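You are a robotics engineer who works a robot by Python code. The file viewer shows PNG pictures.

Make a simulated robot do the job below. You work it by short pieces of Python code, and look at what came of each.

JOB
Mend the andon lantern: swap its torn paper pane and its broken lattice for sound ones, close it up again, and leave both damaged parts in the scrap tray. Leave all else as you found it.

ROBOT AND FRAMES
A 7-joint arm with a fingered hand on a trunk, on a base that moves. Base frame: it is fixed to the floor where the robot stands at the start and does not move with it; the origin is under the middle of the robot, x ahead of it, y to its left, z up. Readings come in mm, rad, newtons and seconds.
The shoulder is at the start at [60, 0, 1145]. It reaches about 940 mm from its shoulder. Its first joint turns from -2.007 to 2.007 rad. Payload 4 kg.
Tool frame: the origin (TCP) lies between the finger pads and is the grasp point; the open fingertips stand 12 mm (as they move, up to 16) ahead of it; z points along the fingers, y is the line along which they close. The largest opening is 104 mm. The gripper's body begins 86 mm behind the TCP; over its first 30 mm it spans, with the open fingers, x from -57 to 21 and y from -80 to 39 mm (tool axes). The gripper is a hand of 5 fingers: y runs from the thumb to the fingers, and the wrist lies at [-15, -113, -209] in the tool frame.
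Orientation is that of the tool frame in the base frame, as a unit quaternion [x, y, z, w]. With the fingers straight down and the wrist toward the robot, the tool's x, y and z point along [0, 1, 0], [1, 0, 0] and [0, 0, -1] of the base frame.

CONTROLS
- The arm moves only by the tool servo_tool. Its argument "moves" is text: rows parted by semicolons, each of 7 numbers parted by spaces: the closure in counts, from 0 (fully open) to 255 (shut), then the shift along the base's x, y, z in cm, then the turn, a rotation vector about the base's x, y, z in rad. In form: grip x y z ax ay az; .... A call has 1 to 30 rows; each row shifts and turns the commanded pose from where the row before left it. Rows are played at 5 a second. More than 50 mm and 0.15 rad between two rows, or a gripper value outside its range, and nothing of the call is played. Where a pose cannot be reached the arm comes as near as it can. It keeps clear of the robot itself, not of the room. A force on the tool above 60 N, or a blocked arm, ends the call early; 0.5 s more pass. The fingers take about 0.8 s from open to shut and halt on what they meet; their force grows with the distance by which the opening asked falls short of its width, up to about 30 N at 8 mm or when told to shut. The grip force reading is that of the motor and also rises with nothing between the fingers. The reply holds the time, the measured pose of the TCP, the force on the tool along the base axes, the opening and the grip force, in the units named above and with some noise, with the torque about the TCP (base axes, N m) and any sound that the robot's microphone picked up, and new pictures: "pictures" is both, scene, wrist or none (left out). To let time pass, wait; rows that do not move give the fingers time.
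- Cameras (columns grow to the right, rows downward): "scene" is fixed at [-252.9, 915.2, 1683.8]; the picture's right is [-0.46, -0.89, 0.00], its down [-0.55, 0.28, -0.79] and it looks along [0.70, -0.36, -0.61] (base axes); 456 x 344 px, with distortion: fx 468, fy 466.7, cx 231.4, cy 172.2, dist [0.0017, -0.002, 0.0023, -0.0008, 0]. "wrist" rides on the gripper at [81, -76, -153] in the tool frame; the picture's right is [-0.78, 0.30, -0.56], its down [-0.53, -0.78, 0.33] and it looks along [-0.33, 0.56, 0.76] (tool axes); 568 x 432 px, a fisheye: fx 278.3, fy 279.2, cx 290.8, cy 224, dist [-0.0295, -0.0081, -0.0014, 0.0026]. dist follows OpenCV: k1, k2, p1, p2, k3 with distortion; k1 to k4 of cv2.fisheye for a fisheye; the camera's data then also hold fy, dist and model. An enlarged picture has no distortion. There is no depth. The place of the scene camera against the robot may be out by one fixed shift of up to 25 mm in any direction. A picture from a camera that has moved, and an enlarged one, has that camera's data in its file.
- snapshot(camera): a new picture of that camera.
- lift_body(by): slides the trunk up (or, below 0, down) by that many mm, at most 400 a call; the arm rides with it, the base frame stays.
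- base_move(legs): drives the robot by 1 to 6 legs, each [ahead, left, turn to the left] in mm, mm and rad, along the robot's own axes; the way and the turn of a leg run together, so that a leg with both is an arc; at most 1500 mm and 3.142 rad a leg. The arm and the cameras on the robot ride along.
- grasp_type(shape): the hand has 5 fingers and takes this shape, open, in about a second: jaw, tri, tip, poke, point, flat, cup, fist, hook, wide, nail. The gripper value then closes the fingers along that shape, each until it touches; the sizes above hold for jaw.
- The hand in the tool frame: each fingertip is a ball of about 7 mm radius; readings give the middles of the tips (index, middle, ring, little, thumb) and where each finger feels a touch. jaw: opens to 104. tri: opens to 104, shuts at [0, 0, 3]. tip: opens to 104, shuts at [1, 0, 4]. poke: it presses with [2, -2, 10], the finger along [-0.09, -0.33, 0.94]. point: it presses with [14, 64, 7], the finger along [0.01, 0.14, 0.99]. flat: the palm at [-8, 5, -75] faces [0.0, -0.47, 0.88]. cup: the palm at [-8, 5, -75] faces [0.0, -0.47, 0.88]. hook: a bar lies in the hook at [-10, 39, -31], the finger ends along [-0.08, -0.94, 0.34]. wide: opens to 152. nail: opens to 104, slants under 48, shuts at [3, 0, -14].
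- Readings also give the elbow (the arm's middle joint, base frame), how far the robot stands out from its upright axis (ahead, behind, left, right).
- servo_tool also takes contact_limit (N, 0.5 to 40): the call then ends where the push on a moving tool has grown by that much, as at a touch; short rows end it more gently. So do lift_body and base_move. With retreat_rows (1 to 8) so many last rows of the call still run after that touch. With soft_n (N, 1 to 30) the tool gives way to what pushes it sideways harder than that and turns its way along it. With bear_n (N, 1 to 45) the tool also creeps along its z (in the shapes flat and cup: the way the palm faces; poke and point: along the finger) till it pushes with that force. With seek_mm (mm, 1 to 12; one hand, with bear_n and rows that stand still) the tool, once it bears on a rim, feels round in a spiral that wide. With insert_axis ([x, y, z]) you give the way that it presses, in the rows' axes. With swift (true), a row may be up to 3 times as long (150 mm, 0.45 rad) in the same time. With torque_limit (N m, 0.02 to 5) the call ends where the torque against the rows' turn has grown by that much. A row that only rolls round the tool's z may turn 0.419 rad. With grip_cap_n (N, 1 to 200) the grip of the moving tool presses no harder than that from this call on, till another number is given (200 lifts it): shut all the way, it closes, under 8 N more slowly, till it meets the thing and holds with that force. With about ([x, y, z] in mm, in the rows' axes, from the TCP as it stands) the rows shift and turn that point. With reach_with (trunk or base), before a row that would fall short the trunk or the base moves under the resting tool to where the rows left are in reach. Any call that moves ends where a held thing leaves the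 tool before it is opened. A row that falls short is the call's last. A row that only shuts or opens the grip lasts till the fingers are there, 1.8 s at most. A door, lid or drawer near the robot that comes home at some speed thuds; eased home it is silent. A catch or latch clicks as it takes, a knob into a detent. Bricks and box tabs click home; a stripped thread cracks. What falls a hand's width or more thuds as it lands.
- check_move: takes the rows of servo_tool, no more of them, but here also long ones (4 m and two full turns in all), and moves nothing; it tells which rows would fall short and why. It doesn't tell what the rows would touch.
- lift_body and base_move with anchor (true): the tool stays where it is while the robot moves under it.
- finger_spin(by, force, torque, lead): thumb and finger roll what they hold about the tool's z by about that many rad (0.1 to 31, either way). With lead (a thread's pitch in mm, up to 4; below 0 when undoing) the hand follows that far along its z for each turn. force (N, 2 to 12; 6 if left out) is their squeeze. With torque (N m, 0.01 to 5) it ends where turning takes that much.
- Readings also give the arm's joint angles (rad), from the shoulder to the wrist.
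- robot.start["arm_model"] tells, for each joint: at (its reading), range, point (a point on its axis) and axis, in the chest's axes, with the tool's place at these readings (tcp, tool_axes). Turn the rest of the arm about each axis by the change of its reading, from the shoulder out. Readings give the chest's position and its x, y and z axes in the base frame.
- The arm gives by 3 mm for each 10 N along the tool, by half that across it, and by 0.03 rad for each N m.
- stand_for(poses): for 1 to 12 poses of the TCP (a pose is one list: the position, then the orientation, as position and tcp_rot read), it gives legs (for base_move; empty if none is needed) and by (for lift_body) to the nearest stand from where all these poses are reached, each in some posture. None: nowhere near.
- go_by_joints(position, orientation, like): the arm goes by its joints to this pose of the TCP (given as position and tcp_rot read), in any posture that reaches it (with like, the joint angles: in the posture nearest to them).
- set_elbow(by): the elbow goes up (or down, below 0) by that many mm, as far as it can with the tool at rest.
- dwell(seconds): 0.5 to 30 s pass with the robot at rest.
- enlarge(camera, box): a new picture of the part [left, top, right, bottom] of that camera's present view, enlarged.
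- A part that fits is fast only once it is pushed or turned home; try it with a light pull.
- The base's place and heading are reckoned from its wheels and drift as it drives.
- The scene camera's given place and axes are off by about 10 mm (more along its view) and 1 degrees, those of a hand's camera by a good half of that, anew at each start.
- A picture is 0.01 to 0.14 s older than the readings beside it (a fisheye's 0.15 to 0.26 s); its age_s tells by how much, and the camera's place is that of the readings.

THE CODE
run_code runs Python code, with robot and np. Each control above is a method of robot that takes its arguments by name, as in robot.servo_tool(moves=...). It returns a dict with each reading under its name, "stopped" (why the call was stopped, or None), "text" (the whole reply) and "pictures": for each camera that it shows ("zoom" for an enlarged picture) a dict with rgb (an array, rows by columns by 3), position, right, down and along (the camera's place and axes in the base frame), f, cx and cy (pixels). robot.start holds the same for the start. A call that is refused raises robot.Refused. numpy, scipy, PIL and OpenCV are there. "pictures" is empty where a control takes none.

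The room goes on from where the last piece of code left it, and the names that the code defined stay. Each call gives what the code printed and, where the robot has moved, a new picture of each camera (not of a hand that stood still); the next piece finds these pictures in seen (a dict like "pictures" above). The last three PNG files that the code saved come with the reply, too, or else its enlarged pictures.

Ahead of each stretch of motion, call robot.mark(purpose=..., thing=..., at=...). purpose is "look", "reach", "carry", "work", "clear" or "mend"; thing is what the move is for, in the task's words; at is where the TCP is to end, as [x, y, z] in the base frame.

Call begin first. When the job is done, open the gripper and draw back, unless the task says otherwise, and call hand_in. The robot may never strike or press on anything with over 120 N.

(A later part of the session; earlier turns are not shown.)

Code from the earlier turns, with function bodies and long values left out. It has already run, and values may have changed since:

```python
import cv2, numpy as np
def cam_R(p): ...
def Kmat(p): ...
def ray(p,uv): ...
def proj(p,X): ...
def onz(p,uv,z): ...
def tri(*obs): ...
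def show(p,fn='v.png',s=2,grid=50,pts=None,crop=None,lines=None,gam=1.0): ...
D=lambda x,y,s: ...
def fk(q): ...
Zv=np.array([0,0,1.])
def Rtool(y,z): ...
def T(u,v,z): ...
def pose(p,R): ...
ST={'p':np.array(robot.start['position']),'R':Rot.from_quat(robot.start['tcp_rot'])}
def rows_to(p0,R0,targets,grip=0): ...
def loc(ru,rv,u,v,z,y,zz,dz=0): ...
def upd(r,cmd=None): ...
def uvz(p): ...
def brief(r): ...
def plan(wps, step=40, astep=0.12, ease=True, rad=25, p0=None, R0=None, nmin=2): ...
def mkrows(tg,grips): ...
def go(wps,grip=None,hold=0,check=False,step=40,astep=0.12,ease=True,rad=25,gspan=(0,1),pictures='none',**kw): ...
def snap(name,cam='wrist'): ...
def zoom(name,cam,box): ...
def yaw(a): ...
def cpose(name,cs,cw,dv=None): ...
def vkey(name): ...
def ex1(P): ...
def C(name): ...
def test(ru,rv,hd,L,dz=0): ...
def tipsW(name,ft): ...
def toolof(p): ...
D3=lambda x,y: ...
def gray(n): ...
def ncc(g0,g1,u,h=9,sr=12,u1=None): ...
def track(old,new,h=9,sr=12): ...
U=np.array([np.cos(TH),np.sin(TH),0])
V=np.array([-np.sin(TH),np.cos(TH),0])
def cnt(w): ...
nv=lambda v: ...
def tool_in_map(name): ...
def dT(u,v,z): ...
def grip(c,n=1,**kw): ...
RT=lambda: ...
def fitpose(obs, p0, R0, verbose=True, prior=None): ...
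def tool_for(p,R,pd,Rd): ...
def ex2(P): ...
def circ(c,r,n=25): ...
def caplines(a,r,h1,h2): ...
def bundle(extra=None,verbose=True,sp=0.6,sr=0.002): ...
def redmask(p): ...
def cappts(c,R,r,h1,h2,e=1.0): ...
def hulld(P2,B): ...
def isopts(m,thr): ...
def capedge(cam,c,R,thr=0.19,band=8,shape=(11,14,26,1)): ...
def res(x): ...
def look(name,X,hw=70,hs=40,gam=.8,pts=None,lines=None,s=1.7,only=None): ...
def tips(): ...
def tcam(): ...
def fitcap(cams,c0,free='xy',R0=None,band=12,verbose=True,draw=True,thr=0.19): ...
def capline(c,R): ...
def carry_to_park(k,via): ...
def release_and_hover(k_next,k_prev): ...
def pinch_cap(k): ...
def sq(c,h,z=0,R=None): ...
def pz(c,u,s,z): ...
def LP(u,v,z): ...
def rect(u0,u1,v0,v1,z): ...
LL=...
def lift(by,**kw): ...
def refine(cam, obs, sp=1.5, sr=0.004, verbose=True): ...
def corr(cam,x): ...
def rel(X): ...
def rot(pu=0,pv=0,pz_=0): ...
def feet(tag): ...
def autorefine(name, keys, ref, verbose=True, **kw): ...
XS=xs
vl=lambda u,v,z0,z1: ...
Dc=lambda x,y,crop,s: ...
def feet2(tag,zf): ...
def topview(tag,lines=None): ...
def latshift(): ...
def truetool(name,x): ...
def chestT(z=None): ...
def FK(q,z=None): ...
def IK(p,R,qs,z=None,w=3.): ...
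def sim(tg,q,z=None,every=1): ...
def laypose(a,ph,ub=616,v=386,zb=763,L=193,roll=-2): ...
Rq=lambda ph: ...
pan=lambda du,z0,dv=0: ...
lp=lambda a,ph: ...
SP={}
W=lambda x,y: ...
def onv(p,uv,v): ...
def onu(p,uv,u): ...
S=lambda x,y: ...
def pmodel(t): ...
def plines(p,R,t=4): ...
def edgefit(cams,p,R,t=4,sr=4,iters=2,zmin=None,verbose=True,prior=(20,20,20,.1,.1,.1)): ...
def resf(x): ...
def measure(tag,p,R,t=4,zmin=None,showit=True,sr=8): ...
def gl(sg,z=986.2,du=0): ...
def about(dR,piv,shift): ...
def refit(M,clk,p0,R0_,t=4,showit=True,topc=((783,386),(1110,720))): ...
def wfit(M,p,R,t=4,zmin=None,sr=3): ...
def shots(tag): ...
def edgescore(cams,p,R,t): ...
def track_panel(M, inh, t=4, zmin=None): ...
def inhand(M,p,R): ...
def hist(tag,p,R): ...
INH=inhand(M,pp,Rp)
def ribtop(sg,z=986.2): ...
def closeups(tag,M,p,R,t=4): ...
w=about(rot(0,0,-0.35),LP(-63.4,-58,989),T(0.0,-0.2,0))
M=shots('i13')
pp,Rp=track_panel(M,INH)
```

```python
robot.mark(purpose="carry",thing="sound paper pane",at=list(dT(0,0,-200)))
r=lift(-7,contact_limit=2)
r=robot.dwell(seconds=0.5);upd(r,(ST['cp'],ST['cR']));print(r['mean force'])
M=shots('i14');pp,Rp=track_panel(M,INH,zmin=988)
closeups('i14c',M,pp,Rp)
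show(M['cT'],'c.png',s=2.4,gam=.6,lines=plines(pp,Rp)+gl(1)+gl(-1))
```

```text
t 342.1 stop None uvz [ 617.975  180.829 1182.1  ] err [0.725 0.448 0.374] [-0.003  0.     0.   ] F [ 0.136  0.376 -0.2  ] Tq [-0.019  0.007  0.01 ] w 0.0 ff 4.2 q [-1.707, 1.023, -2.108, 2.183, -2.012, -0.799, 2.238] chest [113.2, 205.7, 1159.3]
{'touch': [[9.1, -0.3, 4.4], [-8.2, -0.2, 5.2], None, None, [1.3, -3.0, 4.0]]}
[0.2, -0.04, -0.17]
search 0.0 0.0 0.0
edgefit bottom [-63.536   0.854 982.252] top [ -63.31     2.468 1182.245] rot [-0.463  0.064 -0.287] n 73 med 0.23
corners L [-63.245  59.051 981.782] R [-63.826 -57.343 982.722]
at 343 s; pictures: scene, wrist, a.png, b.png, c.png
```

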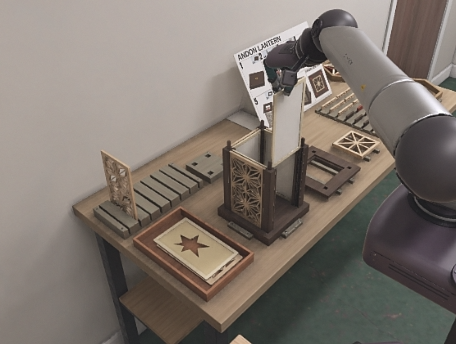

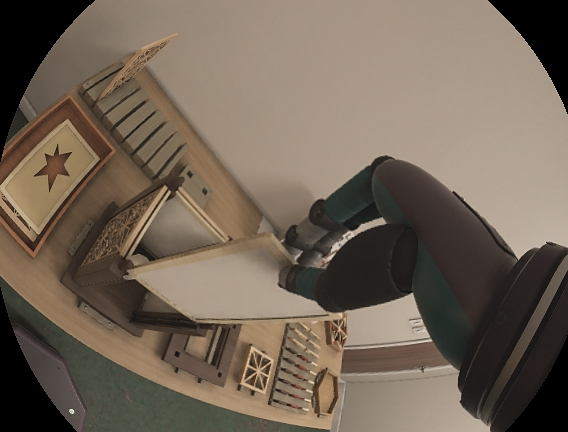

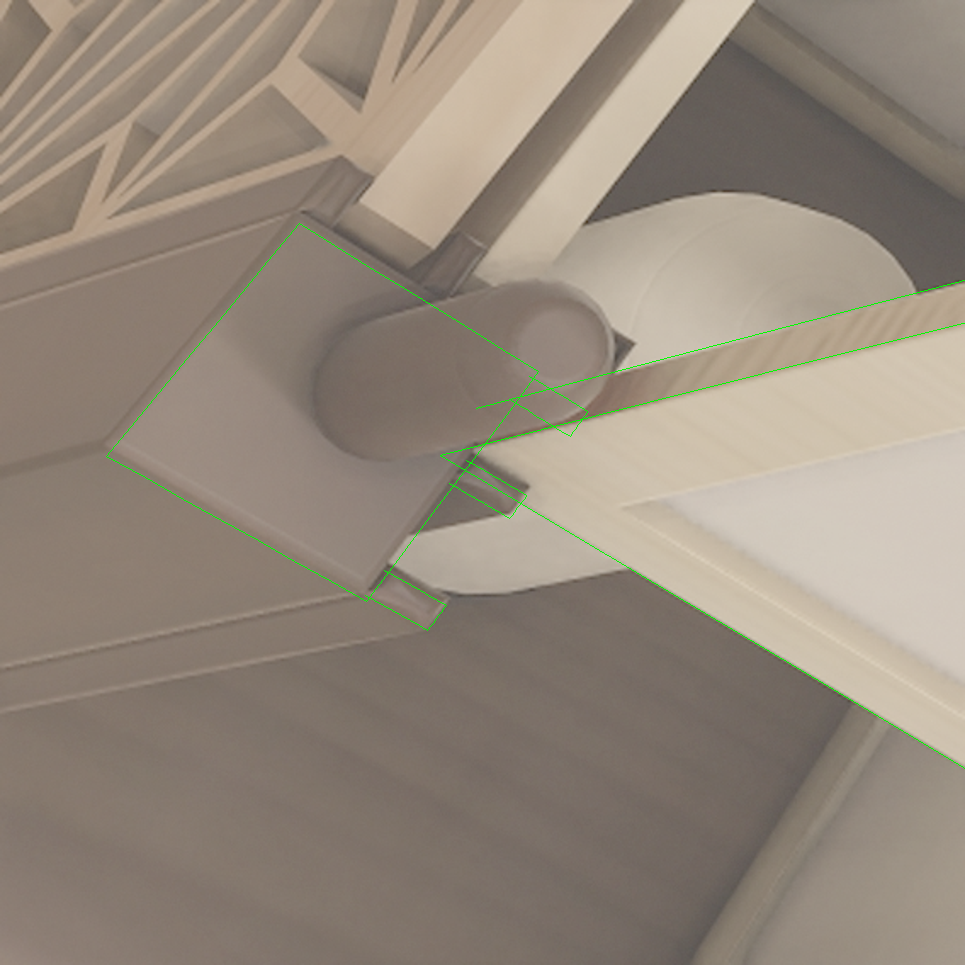

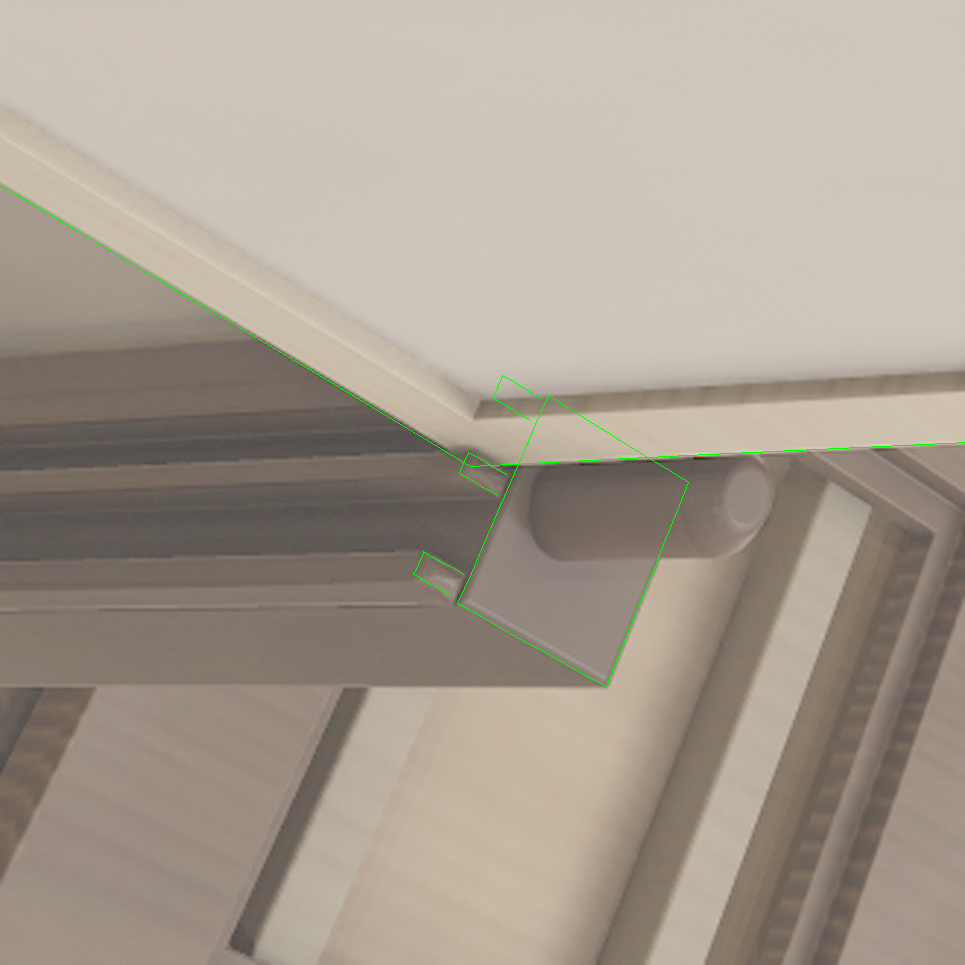

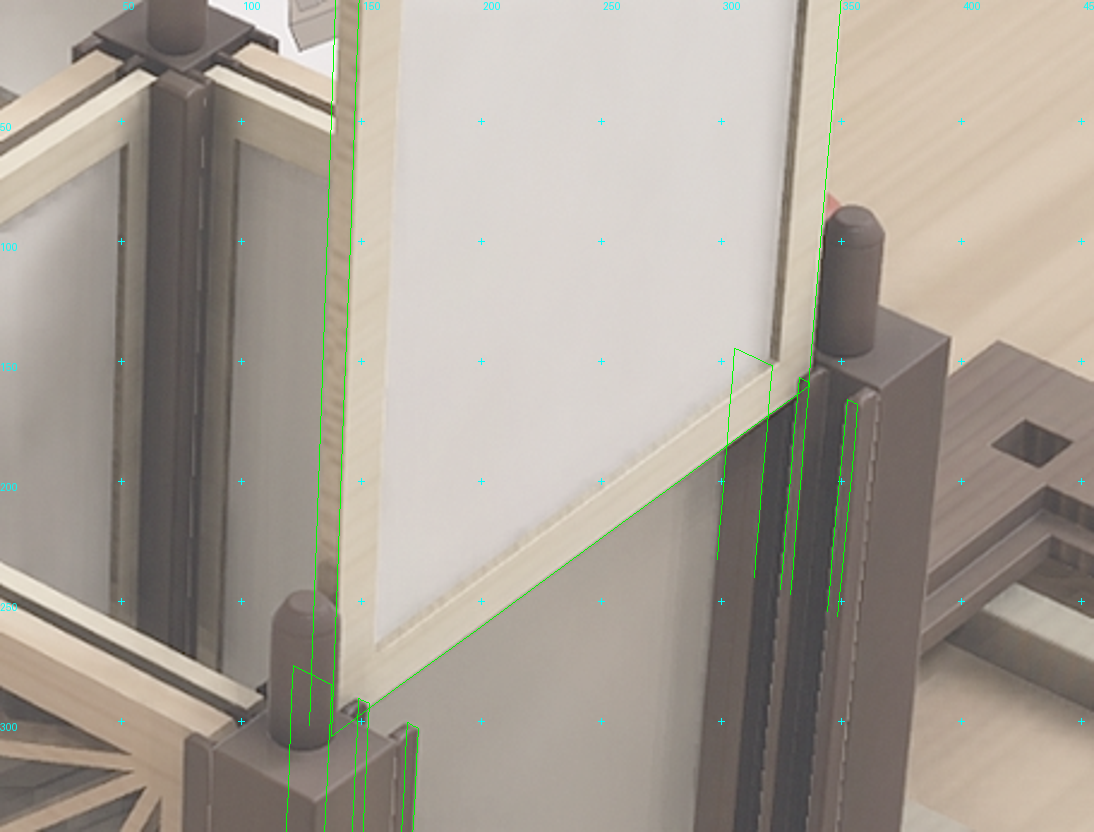

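```python
r=go([(dT(-0.2,-2.0,-48),rot(0.4,0,0)*ST['cR'])],step=5,hold=2,ease=False,contact_limit=2.5)
print(r['fingertips'])
M=shots('i15');pp,Rp=track_panel(M,INH,zmin=1012)
show(M['cw'],'a.png',s=2,gam=.6,lines=plines(pp,Rp)+LL[:4])
zoom('i15a','scene',[215,100,330,215]);show(corr(C('i15a'),XS),'c.png',s=2.4,gam=.6,lines=LL[:4])
```

```text
t 345.1 stop None uvz [ 615.757  179.397 1133.9  ] err [-1.293  1.016  0.174] [-0.005 -0.006 -0.   ] F [ 0.334 -0.546 -0.5  ] Tq [-0.007 -0.019 -0.02 ] w 0.0 ff 4.1 q [-1.702, 1.023, -1.979, 2.281, -1.857, -0.67, 2.147] chest [113.2, 205.7, 1159.3]
{'mean force': [0.01, -0.2, -0.1], 'touch': [[9.6, -0.2, 4.8], [-7.5, 0.2, 4.9], None, None, [1.1, -2.2, 4.4]], "joints allow a turn about the tool's z of": [0.524, -5.76]}
[[9.0, 7.4, 4.7], [-7.9, 5.7, 4.5], [-25.1, -6.3, -62.4], [-36.7, -5.1, -68.5], [-0.3, -8.8, 3.7]]
search 0.5 0.0 0.0
edgefit bottom [-61.378  -3.189 932.044] top [ -63.16    -1.649 1132.03 ] rot [-0.436 -0.515 -1.035] n 47 med 0.17
corners L [-60.324  55.    931.605] R [-62.431 -61.378 932.482]
at 345 s; pictures: scene, wrist, a.png, c.png
```

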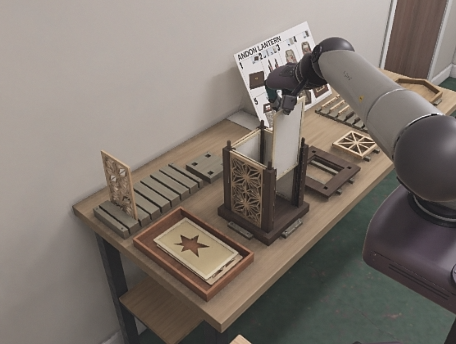

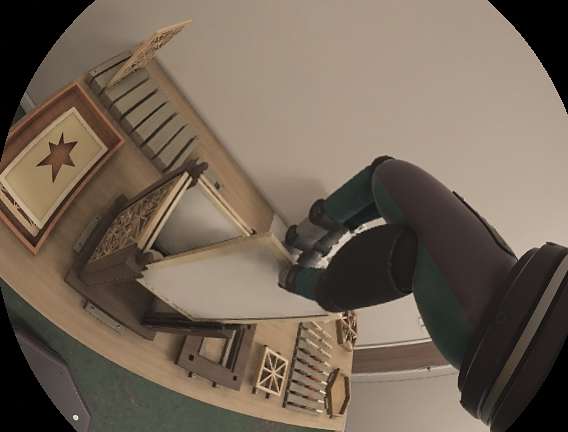

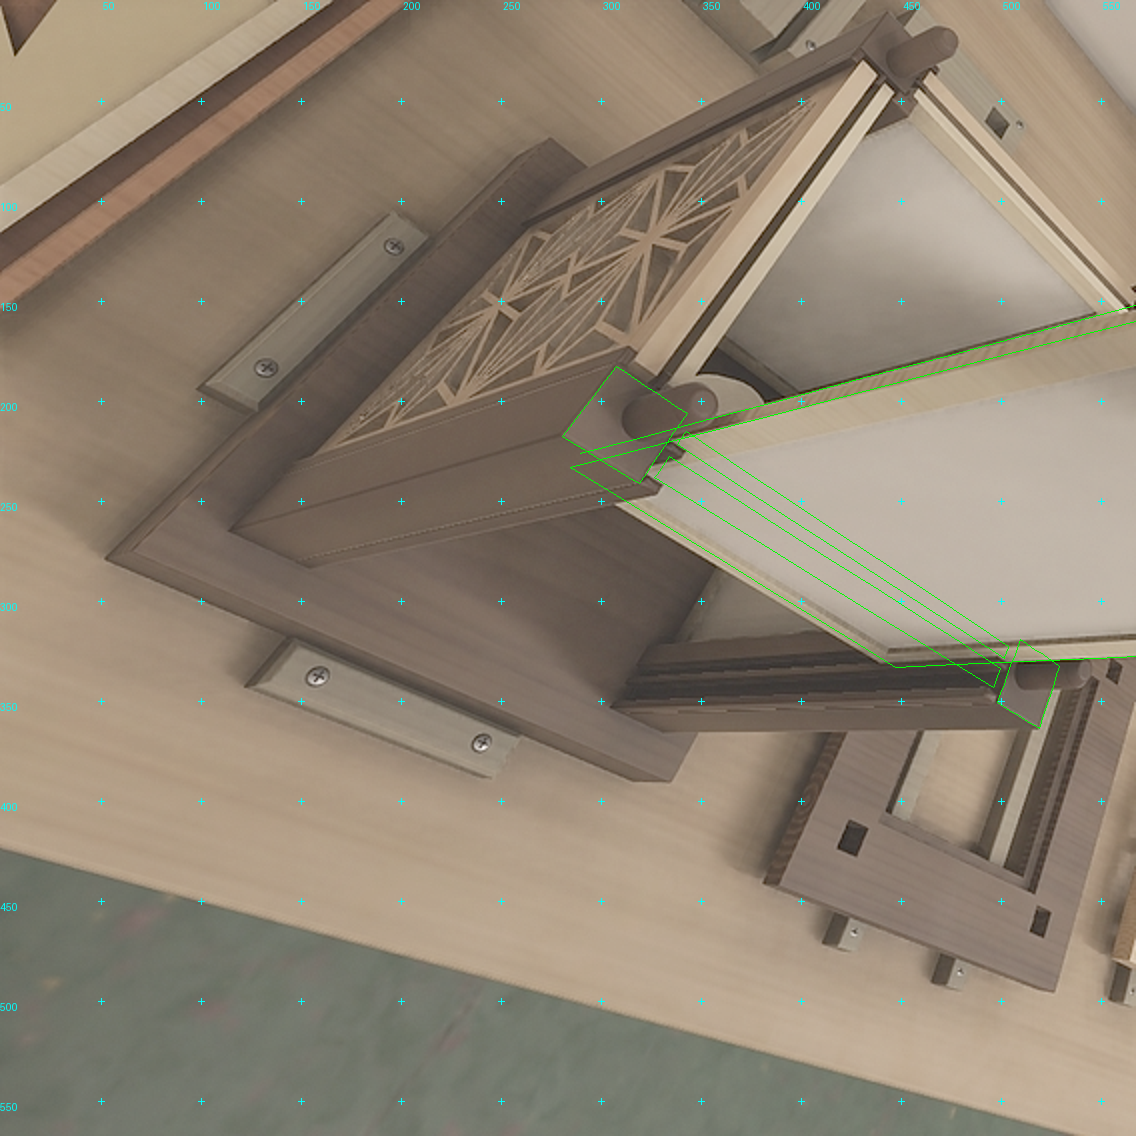

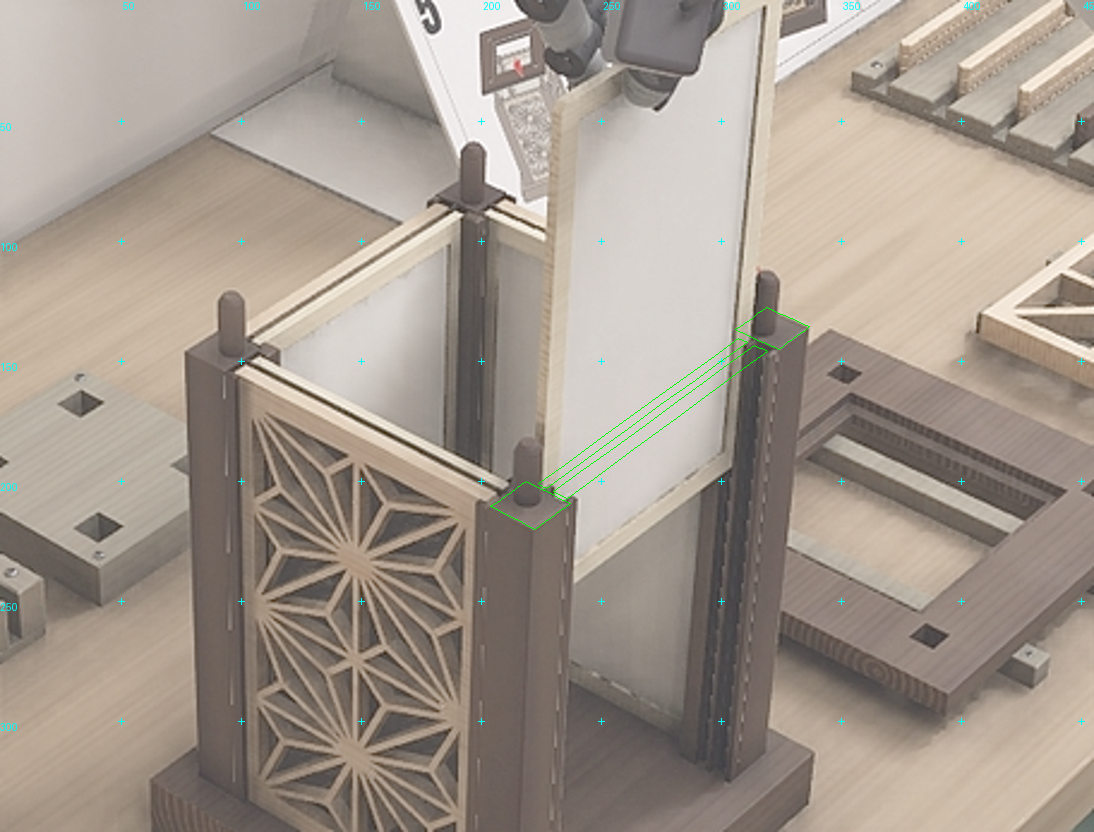

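```python
wp=[(dT(0.3,0,-143),ST['cR'])]
c=go(wp,check=True,step=13)
if 'every row is in reach' in c['text']:
    r=go(wp,step=13)
    if not r['stopped']: r=go([(dT(0,0,-4.5),ST['cR'])],step=2,hold=2,ease=False,contact_limit=1.5)
    print(r['fingertips'],uvz(r['elbow']))
    zoom('i16a','scene',[215,100,330,215]);show(corr(C('i16a'),XS),'c.png',s=2.4,gam=.6,lines=LL[:4])
    w=snap('tmpw');w['cam']='wrist';show(w,'a.png',s=1.8,gam=.7)
```

```text
13 rows: every row is in reach
t 348.2 stop None uvz [617.217 179.614 992.2  ] err [-0.133  1.233  1.474] [-0.004 -0.008  0.   ] F [ 0.162  0.154 -0.3  ] Tq [-0.038  0.014  0.   ] w 0.0 ff 4.0 q [-1.532, 1.176, -1.477, 2.414, -1.018, -0.524, 1.655] chest [113.4, 205.4, 1157.5]
{'touch': [[8.7, 0.3, 3.6], [-8.0, -1.0, 4.6], None, None, [0.9, -3.5, 4.1]], "joints allow a turn about the tool's z of": [3.665, -6.109]}
t 349.3 stop None uvz [616.358 178.117 987.   ] err [-0.992 -0.264  0.774] [-0.004 -0.008  0.   ] F [-0.387  0.99   1.   ] Tq [-0.005  0.044 -0.04 ] w 0.0 ff 3.8 q [-1.525, 1.197, -1.463, 2.416, -0.988, -0.536, 1.644] chest [113.4, 205.4, 1157.5]
{'mean force': [0.09, -0.22, 0.51], 'touch': [[8.8, -0.5, 4.0], [-8.6, -0.2, 4.4], None, None, [1.6, -4.1, 4.0]], "joints allow a turn about the tool's z of": [3.665, -6.109]}
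[[9.0, 7.4, 4.7], [-7.9, 5.7, 4.5], [-25.1, -6.3, -62.4], [-36.7, -5.1, -68.5], [-0.3, -8.8, 3.7]] [ 248.994  479.214 1286.2  ]
at 349 s; pictures: scene, wrist, c.png, a.png
```

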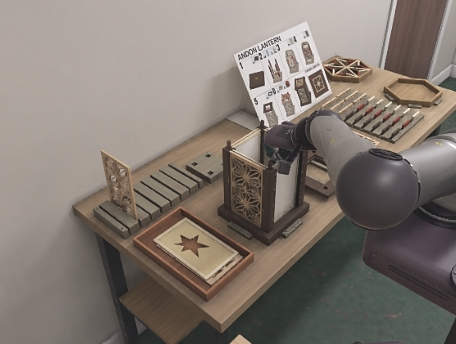

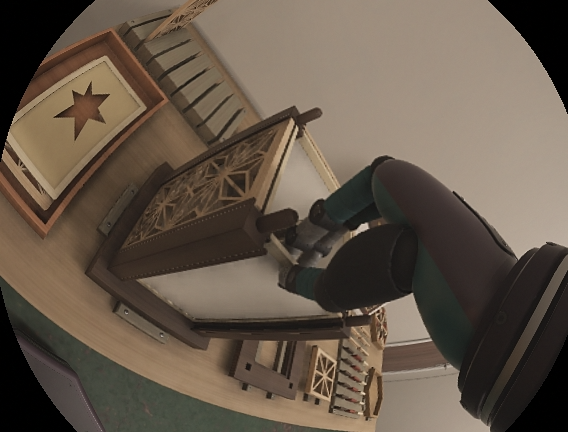

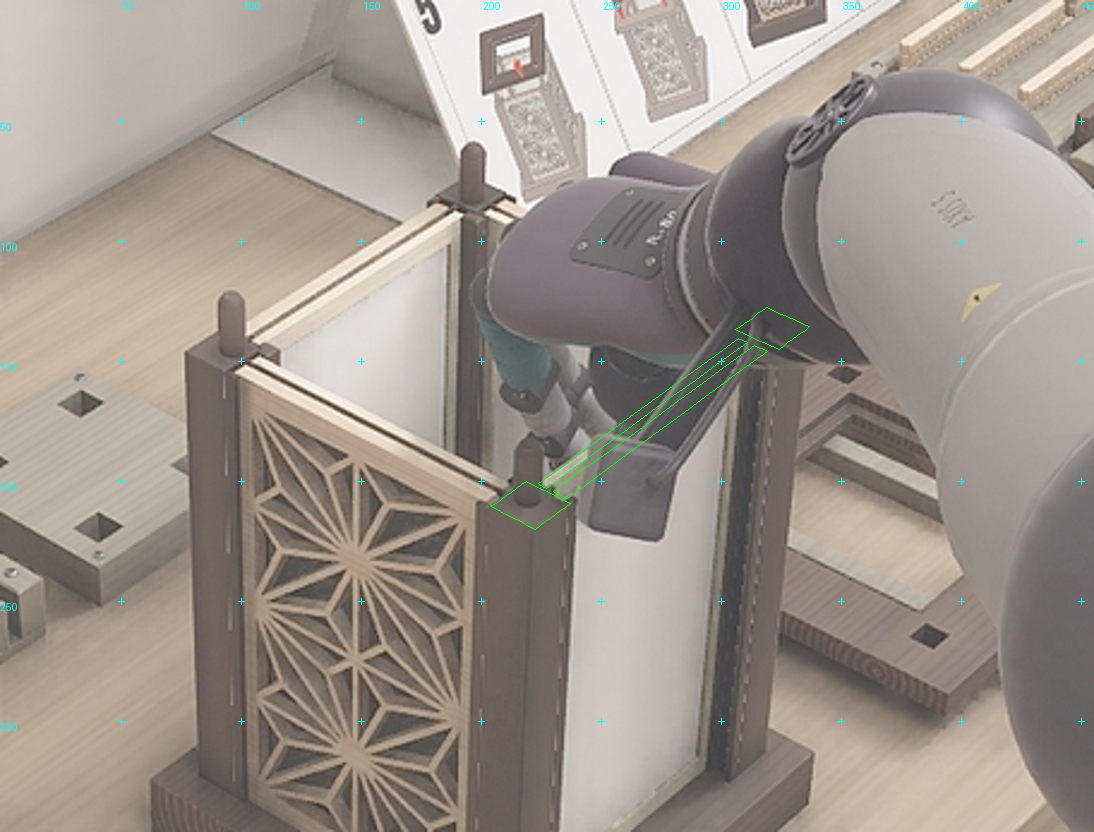

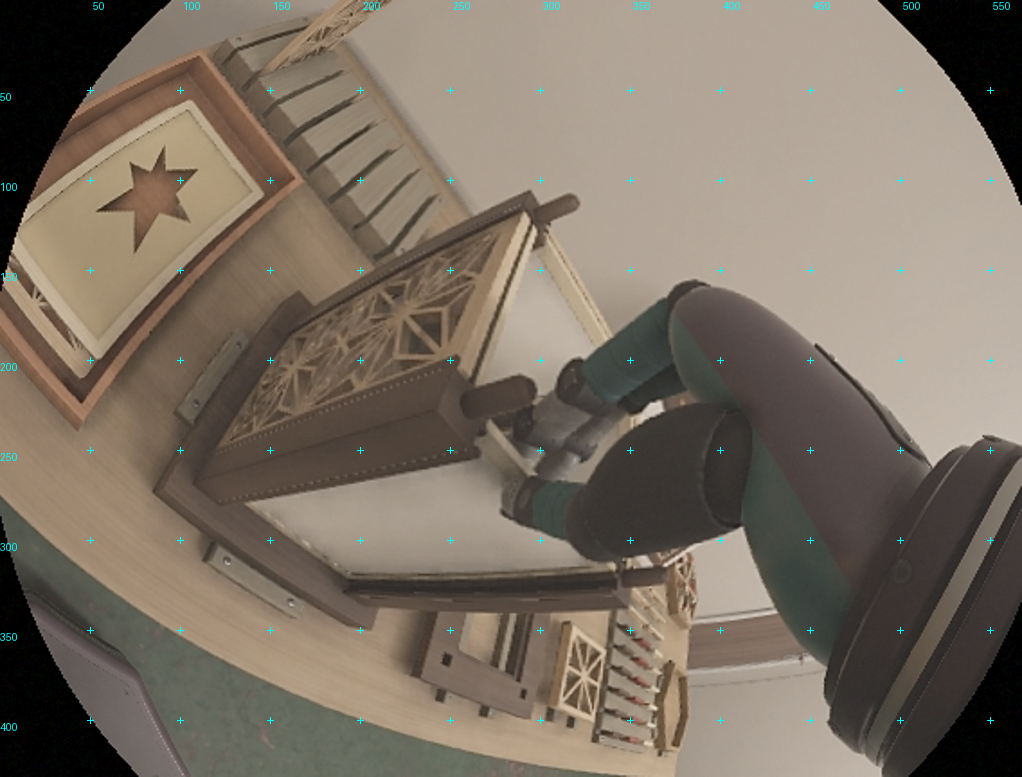

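```python
robot.mark(purpose="clear",thing="sound paper pane",at=list(dT(0,0,50)))
r=grip(cnt(18),1)
AL=21.
RS=Rtool(V,U*np.sin(np.radians(AL))-Zv*np.cos(np.radians(AL)))
GS=T(956.5,433.2,961.0)
robot.mark(purpose="reach",thing="sound lattice",at=list(GS))
wp=[(dT(0,4,58),ST['cR']),(T(740,300,1062),rot(0,0,-48)*RS),(T(915,428,1025),RS),(T(955,433.2,990),RS)]
q=sim(plan(wp,step=45),np.array(ST['r']['joint angles']),None,every=2)
c=go(wp+[(GS,RS)],check=True,step=45,astep=0.14,rad=30)
if 'every row is in reach' in c['text']:
    r=go(wp,step=45,astep=0.14,rad=30,hold=3)
    print(r['fingertips'],uvz(r['elbow']))
    Lp=[[T(1014,431.1,964.3),T(901.8,431.1,964.5)]]
    zoom('s4w','wrist',[170,130,390,350]);show(C('s4w'),'b.png',s=1.8,gam=.7,lines=Lp)
    zoom('s4s','scene',[80,125,160,185]);show(corr(C('s4s'),XS),'a.png',s=2.2,gam=.8,lines=Lp,pts=tips())
    zoom('i17a','scene',[215,110,320,190]);show(corr(C('i17a'),XS),'c.png',s=2.5,gam=.6,lines=LL[:4])
```

```text
t 350.5 stop None uvz [616.29  177.929 987.   ] err [-1.06  -0.452  0.774] [-0.005 -0.006 -0.   ] F [ 0.622  0.839 -0.4  ] Tq [0.   0.   0.02] w 17.6 ff 0.0 q [-1.525, 1.197, -1.463, 2.416, -0.988, -0.536, 1.644] chest [113.5, 205.4, 1157.4]
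{'mean force': [0.24, 0.16, 0.39], "joints allow a turn about the tool's z of": [3.665, -6.109]}
[[8.9, 16.7, 4.5], [-8.1, 16.2, 4.0], [-25.7, -7.0, -55.9], [-35.9, -7.5, -63.0], [-0.4, -17.2, 2.4]]
[ 617.  179. 1001.] e 0.0 dq 0.11 [-1.55  1.12 -1.5   2.4  -1.1  -0.49  1.69] wr [ 473.  237. 1182.] el [ 242.  468. 1309.]
[ 631.  196. 1046.] e 0.0 dq 0.09 [-1.6   0.99 -1.63  2.34 -1.41 -0.49  1.8 ] wr [ 486.  242. 1229.] el [ 226.  445. 1348.]
[ 671.  233. 1052.] e 0.0 dq 0.08 [-1.5   0.96 -1.58  2.2  -1.4  -0.6   1.63] wr [ 527.  251. 1241.] el [ 255.  438. 1358.]
[ 710.  271. 1058.] e 0.0 dq 0.09 [-1.38  0.94 -1.5   2.04 -1.43 -0.73  1.51] wr [ 574.  260. 1253.] el [ 289.  430. 1364.]
[ 751.  308. 1060.] e 0.0 dq 0.10 [-1.24  0.95 -1.4   1.85 -1.46 -0.85  1.41] wr [ 628.  271. 1260.] el [ 329.  421. 1362.]
[ 799.  344. 1049.] e 0.0 dq 0.11 [-1.06  1.   -1.28  1.64 -1.41 -0.97  1.27] wr [ 688.  279. 1250.] el [ 378.  411. 1346.]
[ 848.  379. 1039.] e 0.0 dq 0.14 [-0.89  1.08 -1.19  1.37 -1.4  -1.09  1.19] wr [ 754.  290. 1240.] el [ 429.  394. 1321.]
[ 896.  414. 1029.] e 0.0 dq 0.19 [-0.71  1.2  -1.12  1.01 -1.4  -1.21  1.17] wr [ 824.  306. 1230.] el [ 484.  365. 1284.]
[ 944.  432. 1000.] e 0.0 dq 0.18 [-0.51  1.36 -1.08  0.6  -1.39 -1.22  1.28] wr [ 883.  318. 1201.] el [ 534.  321. 1231.]
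[955. 433. 990.] e 0.0 dq 0.11 [-0.46  1.4  -1.08  0.49 -1.4  -1.2   1.33] wr [ 894.  320. 1191.] el [ 545.  307. 1216.]
17 rows: every row is in reach
t 355.1 stop None uvz [955.588 434.104 989.6  ] err [ 0.588  0.904 -0.4  ] [ 0.003  0.002 -0.001] F [-1.479  0.321  0.6  ] Tq [-0.006  0.013 -0.01 ] w 17.6 ff 0.0 q [-0.459, 1.386, -1.021, 0.51, -1.443, -1.189, 1.307] chest [115.6, 206.5, 1158.2]
{'mean force': [0.16, -0.03, 0.11], "joints allow a turn about the tool's z of": [1.222, -0.175]}
[[9.4, 16.3, 4.0], [-8.1, 16.2, 4.0], [-25.1, -6.6, -55.0], [-35.5, -7.8, -62.4], [-0.4, -17.2, 2.4]] [ 544.418  308.934 1222.9  ]
at 355 s; pictures: scene, wrist, b.png, a.png, c.png
```

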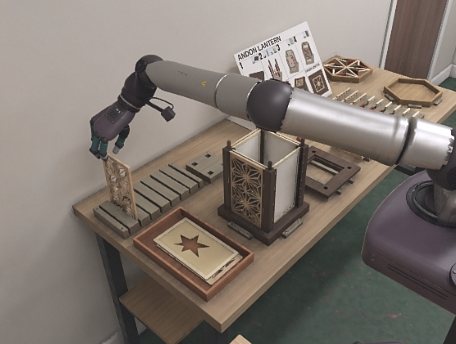

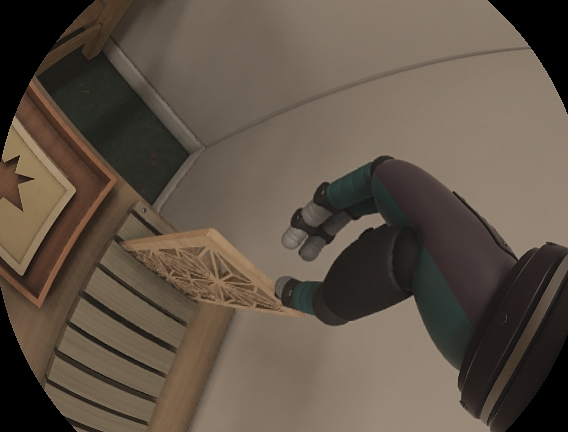

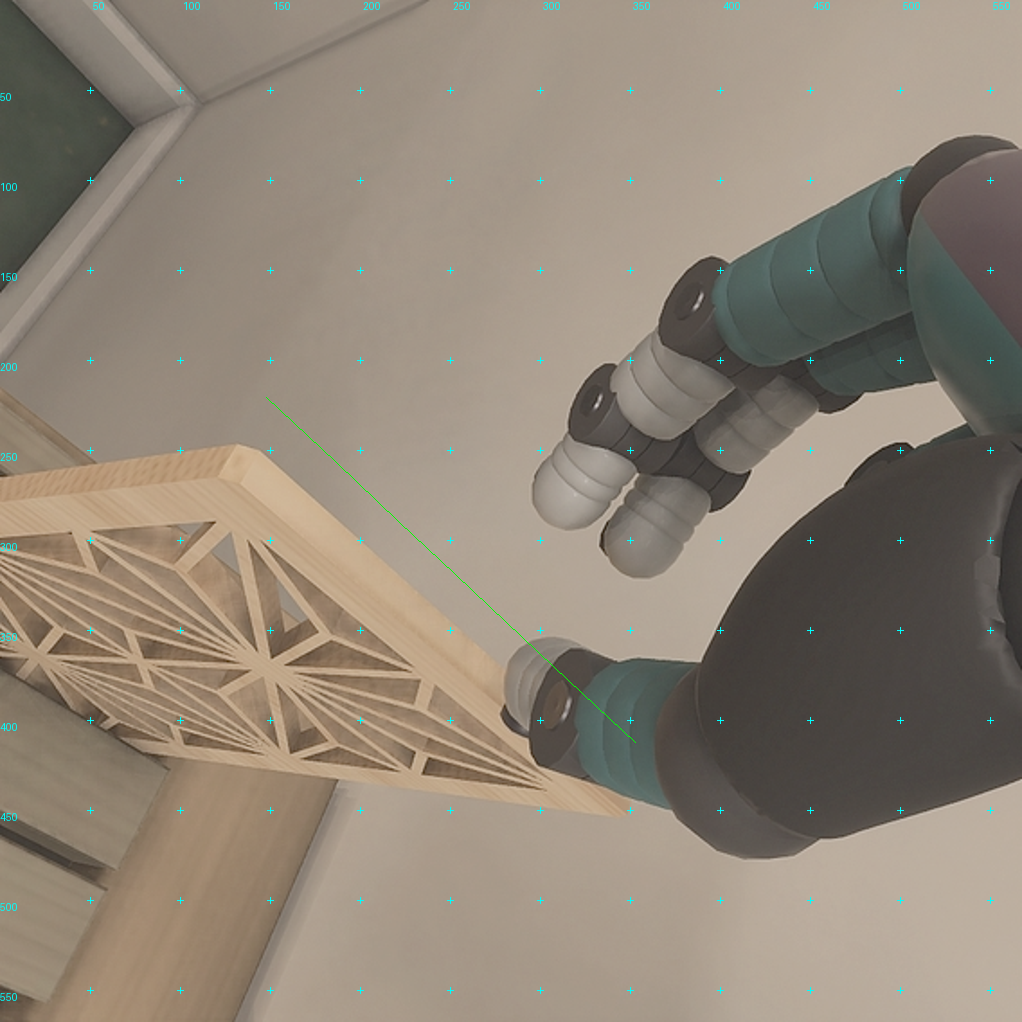

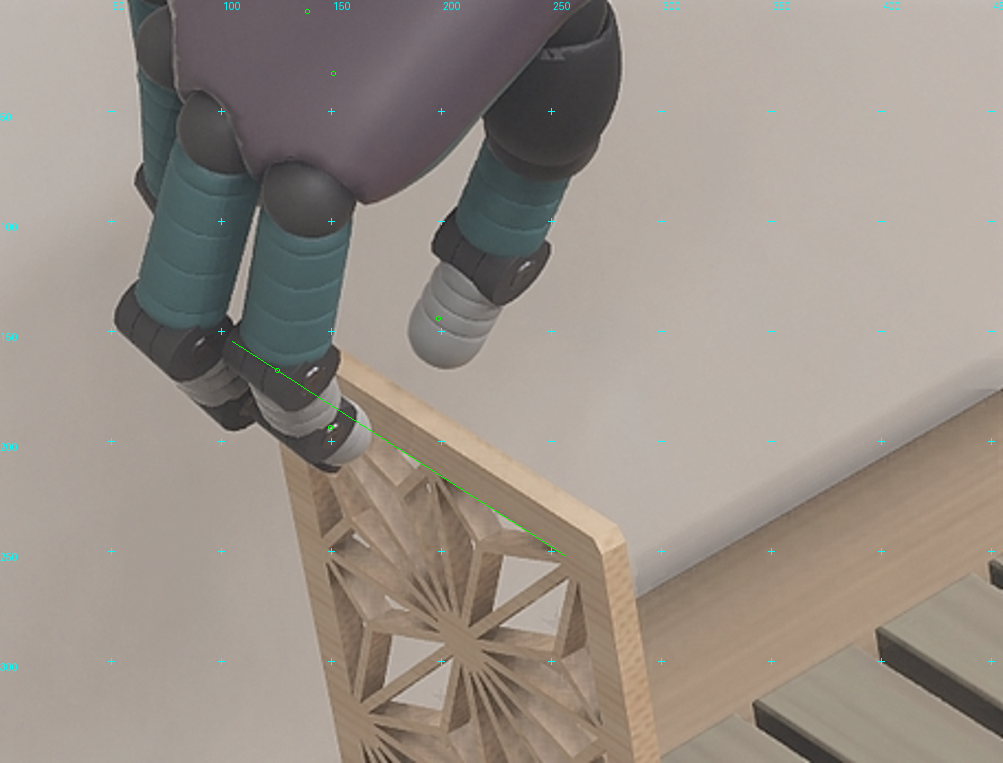

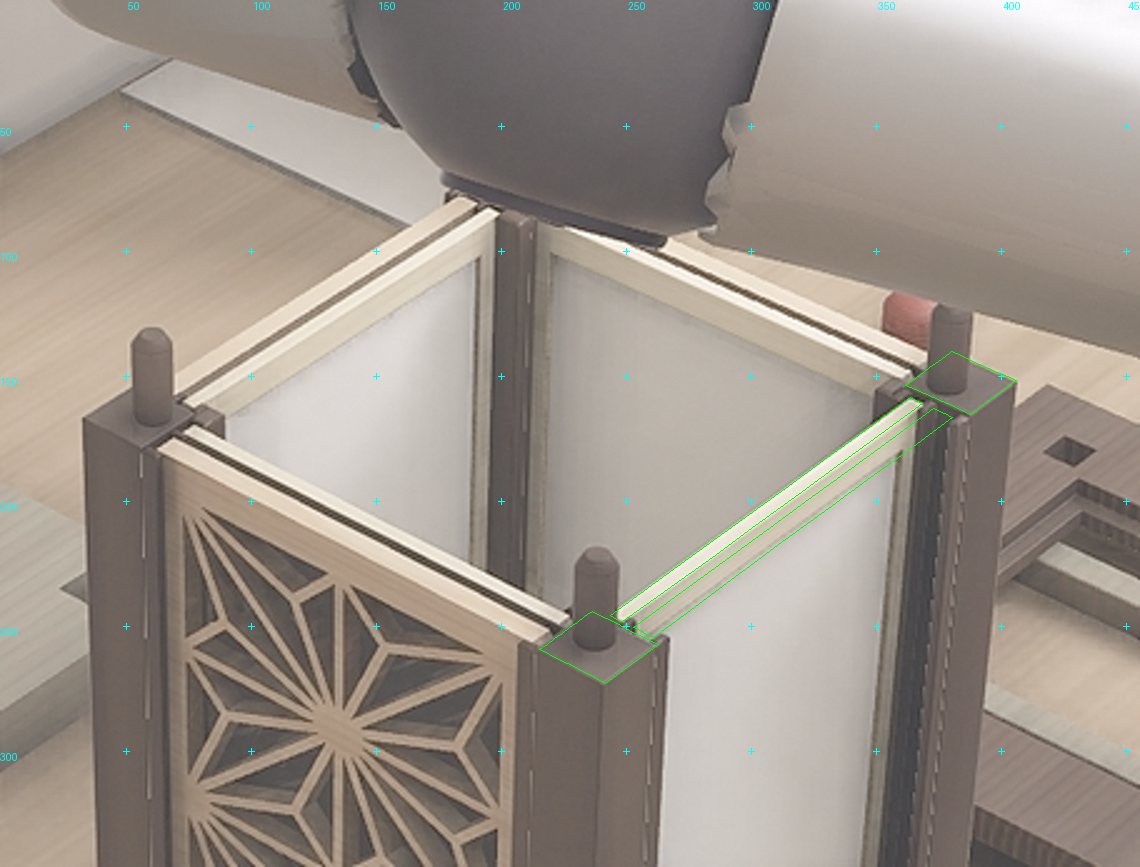

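```python
c4=C('s4w');cs4=corr(C('s4s'),XS)
X,e=tri((cs4,D(605,530,2.2)),(c4,D(252,468,1.8)));print(uvz(X),e)
print(uvz(onz(cs4,D(605,530,2.2),964.4)),uvz(onz(cs4,D(400,400,2.2),964.4)),uvz(onz(c4,D(252,468,1.8),X[2])),uvz(onz(c4,D(480,675,1.8),X[2])))
pl0=T(958,426,764.4);Rl0=rot(1.45,0,0)*rot(0,0,90)*RT()
zoom('s4x','wrist',[100,190,340,350]);c4x=C('s4x')
pl,Rl=edgefit([c4x],pl0,Rl0,t=6,sr=6,iters=4,zmin=795,prior=(3,3,3,.01,.01,.01))
print(uvz(pl),uvz(pl+Rl.apply([0,0,200])))
show(c4x,'a.png',s=1.8,gam=.7,lines=plines(pl,Rl,6))
```

```text
[904.464 420.239 964.203] [1.2, 1.2]
[902.579 420.479 964.4  ] [970.2   420.625 964.4  ] [905.686 421.02  964.203] [964.366 419.701 964.203]
edgefit bottom [286.829 277.279 754.641] top [287.554 272.836 954.59 ] rot [ 1.163 -0.836 89.913] n 47 med 0.01
[965.929 430.579 754.641] [966.654 426.136 954.59 ]
at 355 s; pictures: a.png
```

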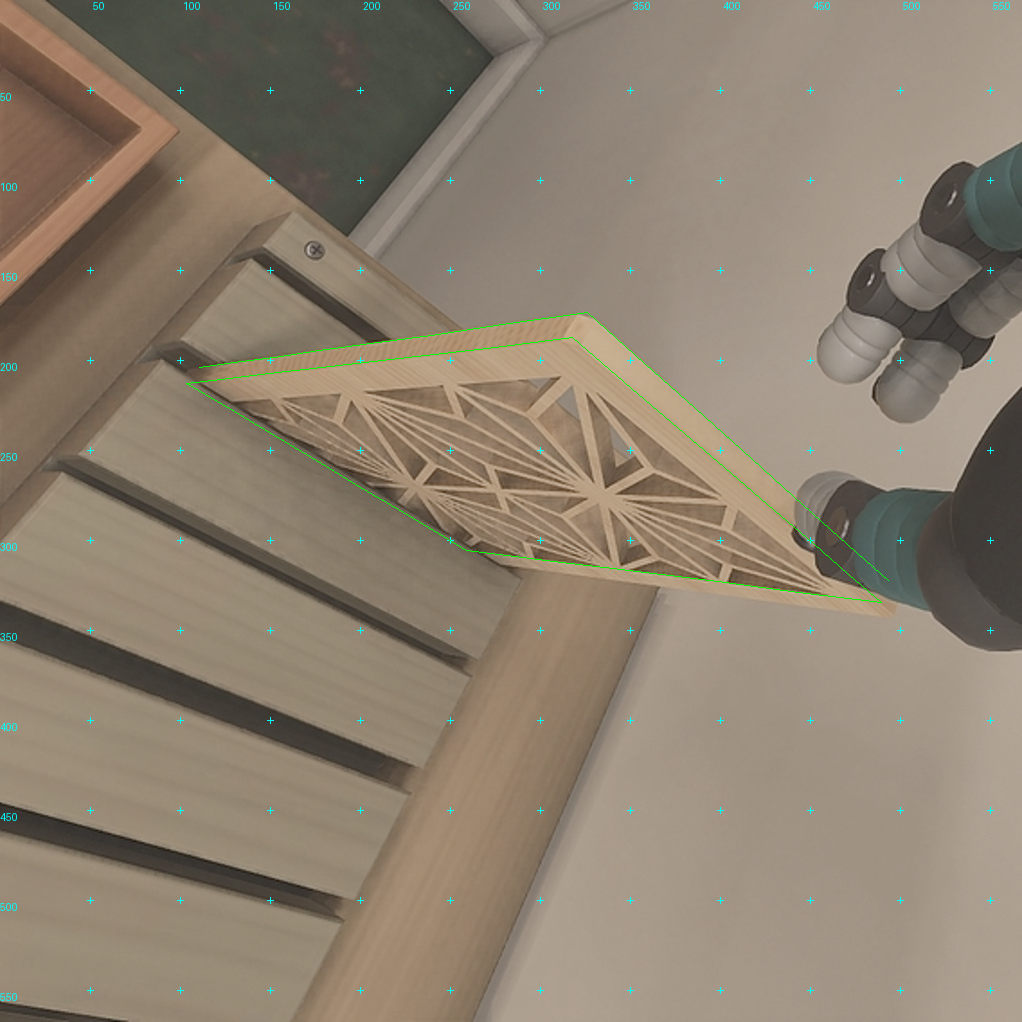

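```python
c4r,x4=refine(c4x,[(SP['screw n'],D(314,250,1.8)),(T(902.3,420.4,964.4),D(589,327,1.8)),(T(1016.2,417.5,962.4),D(890,616,1.8))],sr=0.003,sp=2.5)
p,R=truetool('s4x',x4);print(uvz(p),uvz(ST['cp']),np.degrees(uvz((R*RS.inv()).as_rotvec())))
show(cs4,'a.png',s=2.2,gam=.8,pts=[p+R.apply(t) for t in ST['r']['fingertips']])
```

```text
refine [-1.841 -2.413 -1.15 ] [0.008 0.003 0.006] [ 0.3 -0.8 -0.6  0.8  0.5 -0.5]
[955.042 431.528 988.801] [955.  433.2 990. ] [ 0.694 -0.075  0.298]
at 355 s; pictures: a.png
```

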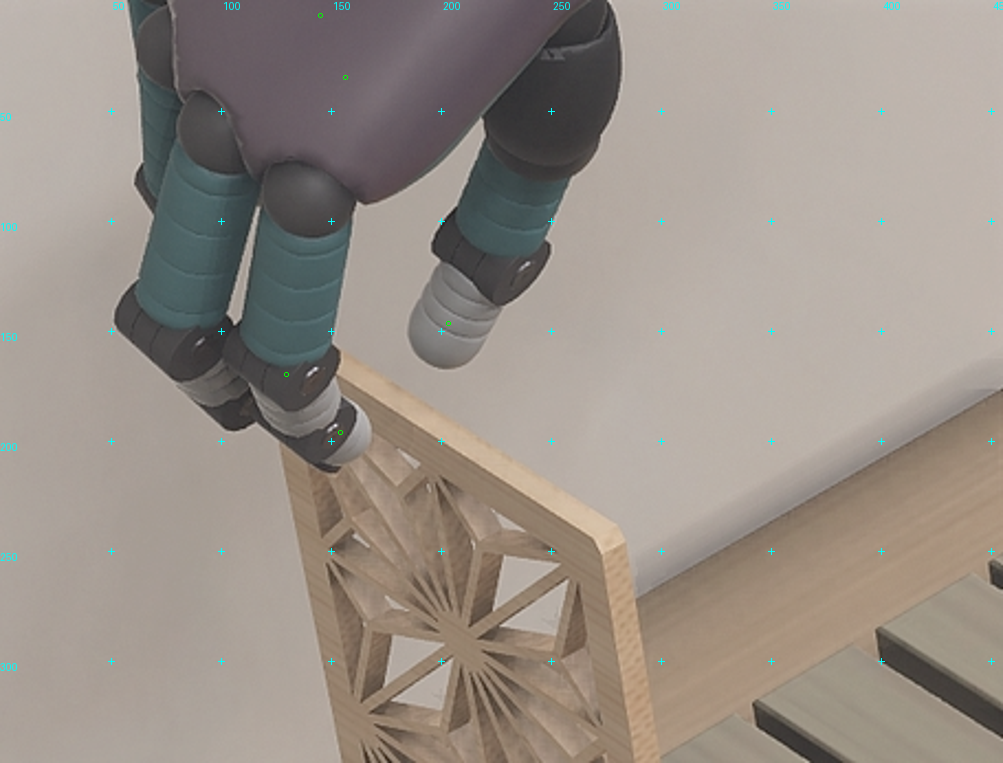

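```python
GS=T(956.3,424.0,961.6)
robot.mark(purpose="reach",thing="sound lattice",at=list(GS))
r=go([(T(956,424.3,982),RS),(GS,RS)],grip=cnt(14),step=9,hold=1,rad=6,gspan=(0.5,1))
r=grip(255,1,grip_cap_n=5)
robot.mark(purpose="carry",thing="sound lattice",at=list(T(610,153.3,1216)))
if r.get('touch') and all(r['touch'][i] is not None for i in (0,1,4)):
    r=go([(T(955.5,426,1003),RS)],step=12,hold=3)
    print(r['fingertips'])
    zoom('s5s','scene',[70,130,170,240]);show(corr(C('s5s'),XS),'a.png',s=2.2,gam=.8)
    zoom('s5w','wrist',[115,200,350,340]);show(C('s5w'),'b.png',s=2,gam=.7)
```

```text
t 356.9 stop None uvz [955.182 424.15  961.6  ] err [-1.118  0.15   0.   ] [ 0.003  0.002 -0.001] F [ 0.334 -0.546 -0.8  ] Tq [ 0.    0.   -0.01] w 13.2 ff 0.1 q [-0.457, 1.412, -1.004, 0.55, -1.424, -1.169, 1.246] chest [115.6, 206.5, 1158.2]
{"joints allow a turn about the tool's z of": [1.396, -0.175]}
t 358.4 stop None uvz [955.216 424.244 961.6  ] err [-1.084  0.244  0.   ] [0.002 0.001 0.004] F [-0.444 -0.052 -0.1  ] Tq [ 0.015 -0.016  0.01 ] w 1.4 ff 4.9 q [-0.457, 1.412, -1.004, 0.548, -1.424, -1.169, 1.246] chest [115.7, 206.5, 1158.2]
{'mean force': [0.23, 0.0, 0.01], 'touch': [[8.4, 3.4, 3.8], [-9.0, 3.3, 3.9], None, None, [-0.7, -3.4, 3.2]], "joints allow a turn about the tool's z of": [1.396, -0.175]}
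[[8.3, 7.7, 4.2], [-8.6, 7.9, 4.0], [-24.6, -7.3, -61.3], [-36.6, -7.9, -66.4], [-0.4, -8.7, 3.0]]
t 360.3 stop None uvz [ 954.257  425.122 1003.2  ] err [-1.243 -0.878  0.2  ] [ 0.005  0.002 -0.   ] F [-0.651  0.554 -0.9  ] Tq [0.014 0.038 0.01 ] w 0.9 ff 5.2 q [-0.461, 1.358, -1.025, 0.541, -1.449, -1.211, 1.295] chest [115.7, 206.5, 1158.2]
{'mean force': [-0.17, 0.08, -0.27], 'touch': [[8.6, 3.5, 4.0], [-9.7, 3.3, 4.4], None, None, [-0.5, -2.6, 2.8]], "joints allow a turn about the tool's z of": [1.396, -0.175]}
[[8.3, 8.6, 4.1], [-8.6, 7.9, 4.0], [-25.3, -6.1, -64.3], [-37.4, -6.0, -69.1], [-0.4, -8.7, 3.0]]
at 360 s; pictures: scene, wrist, a.png, b.png
```

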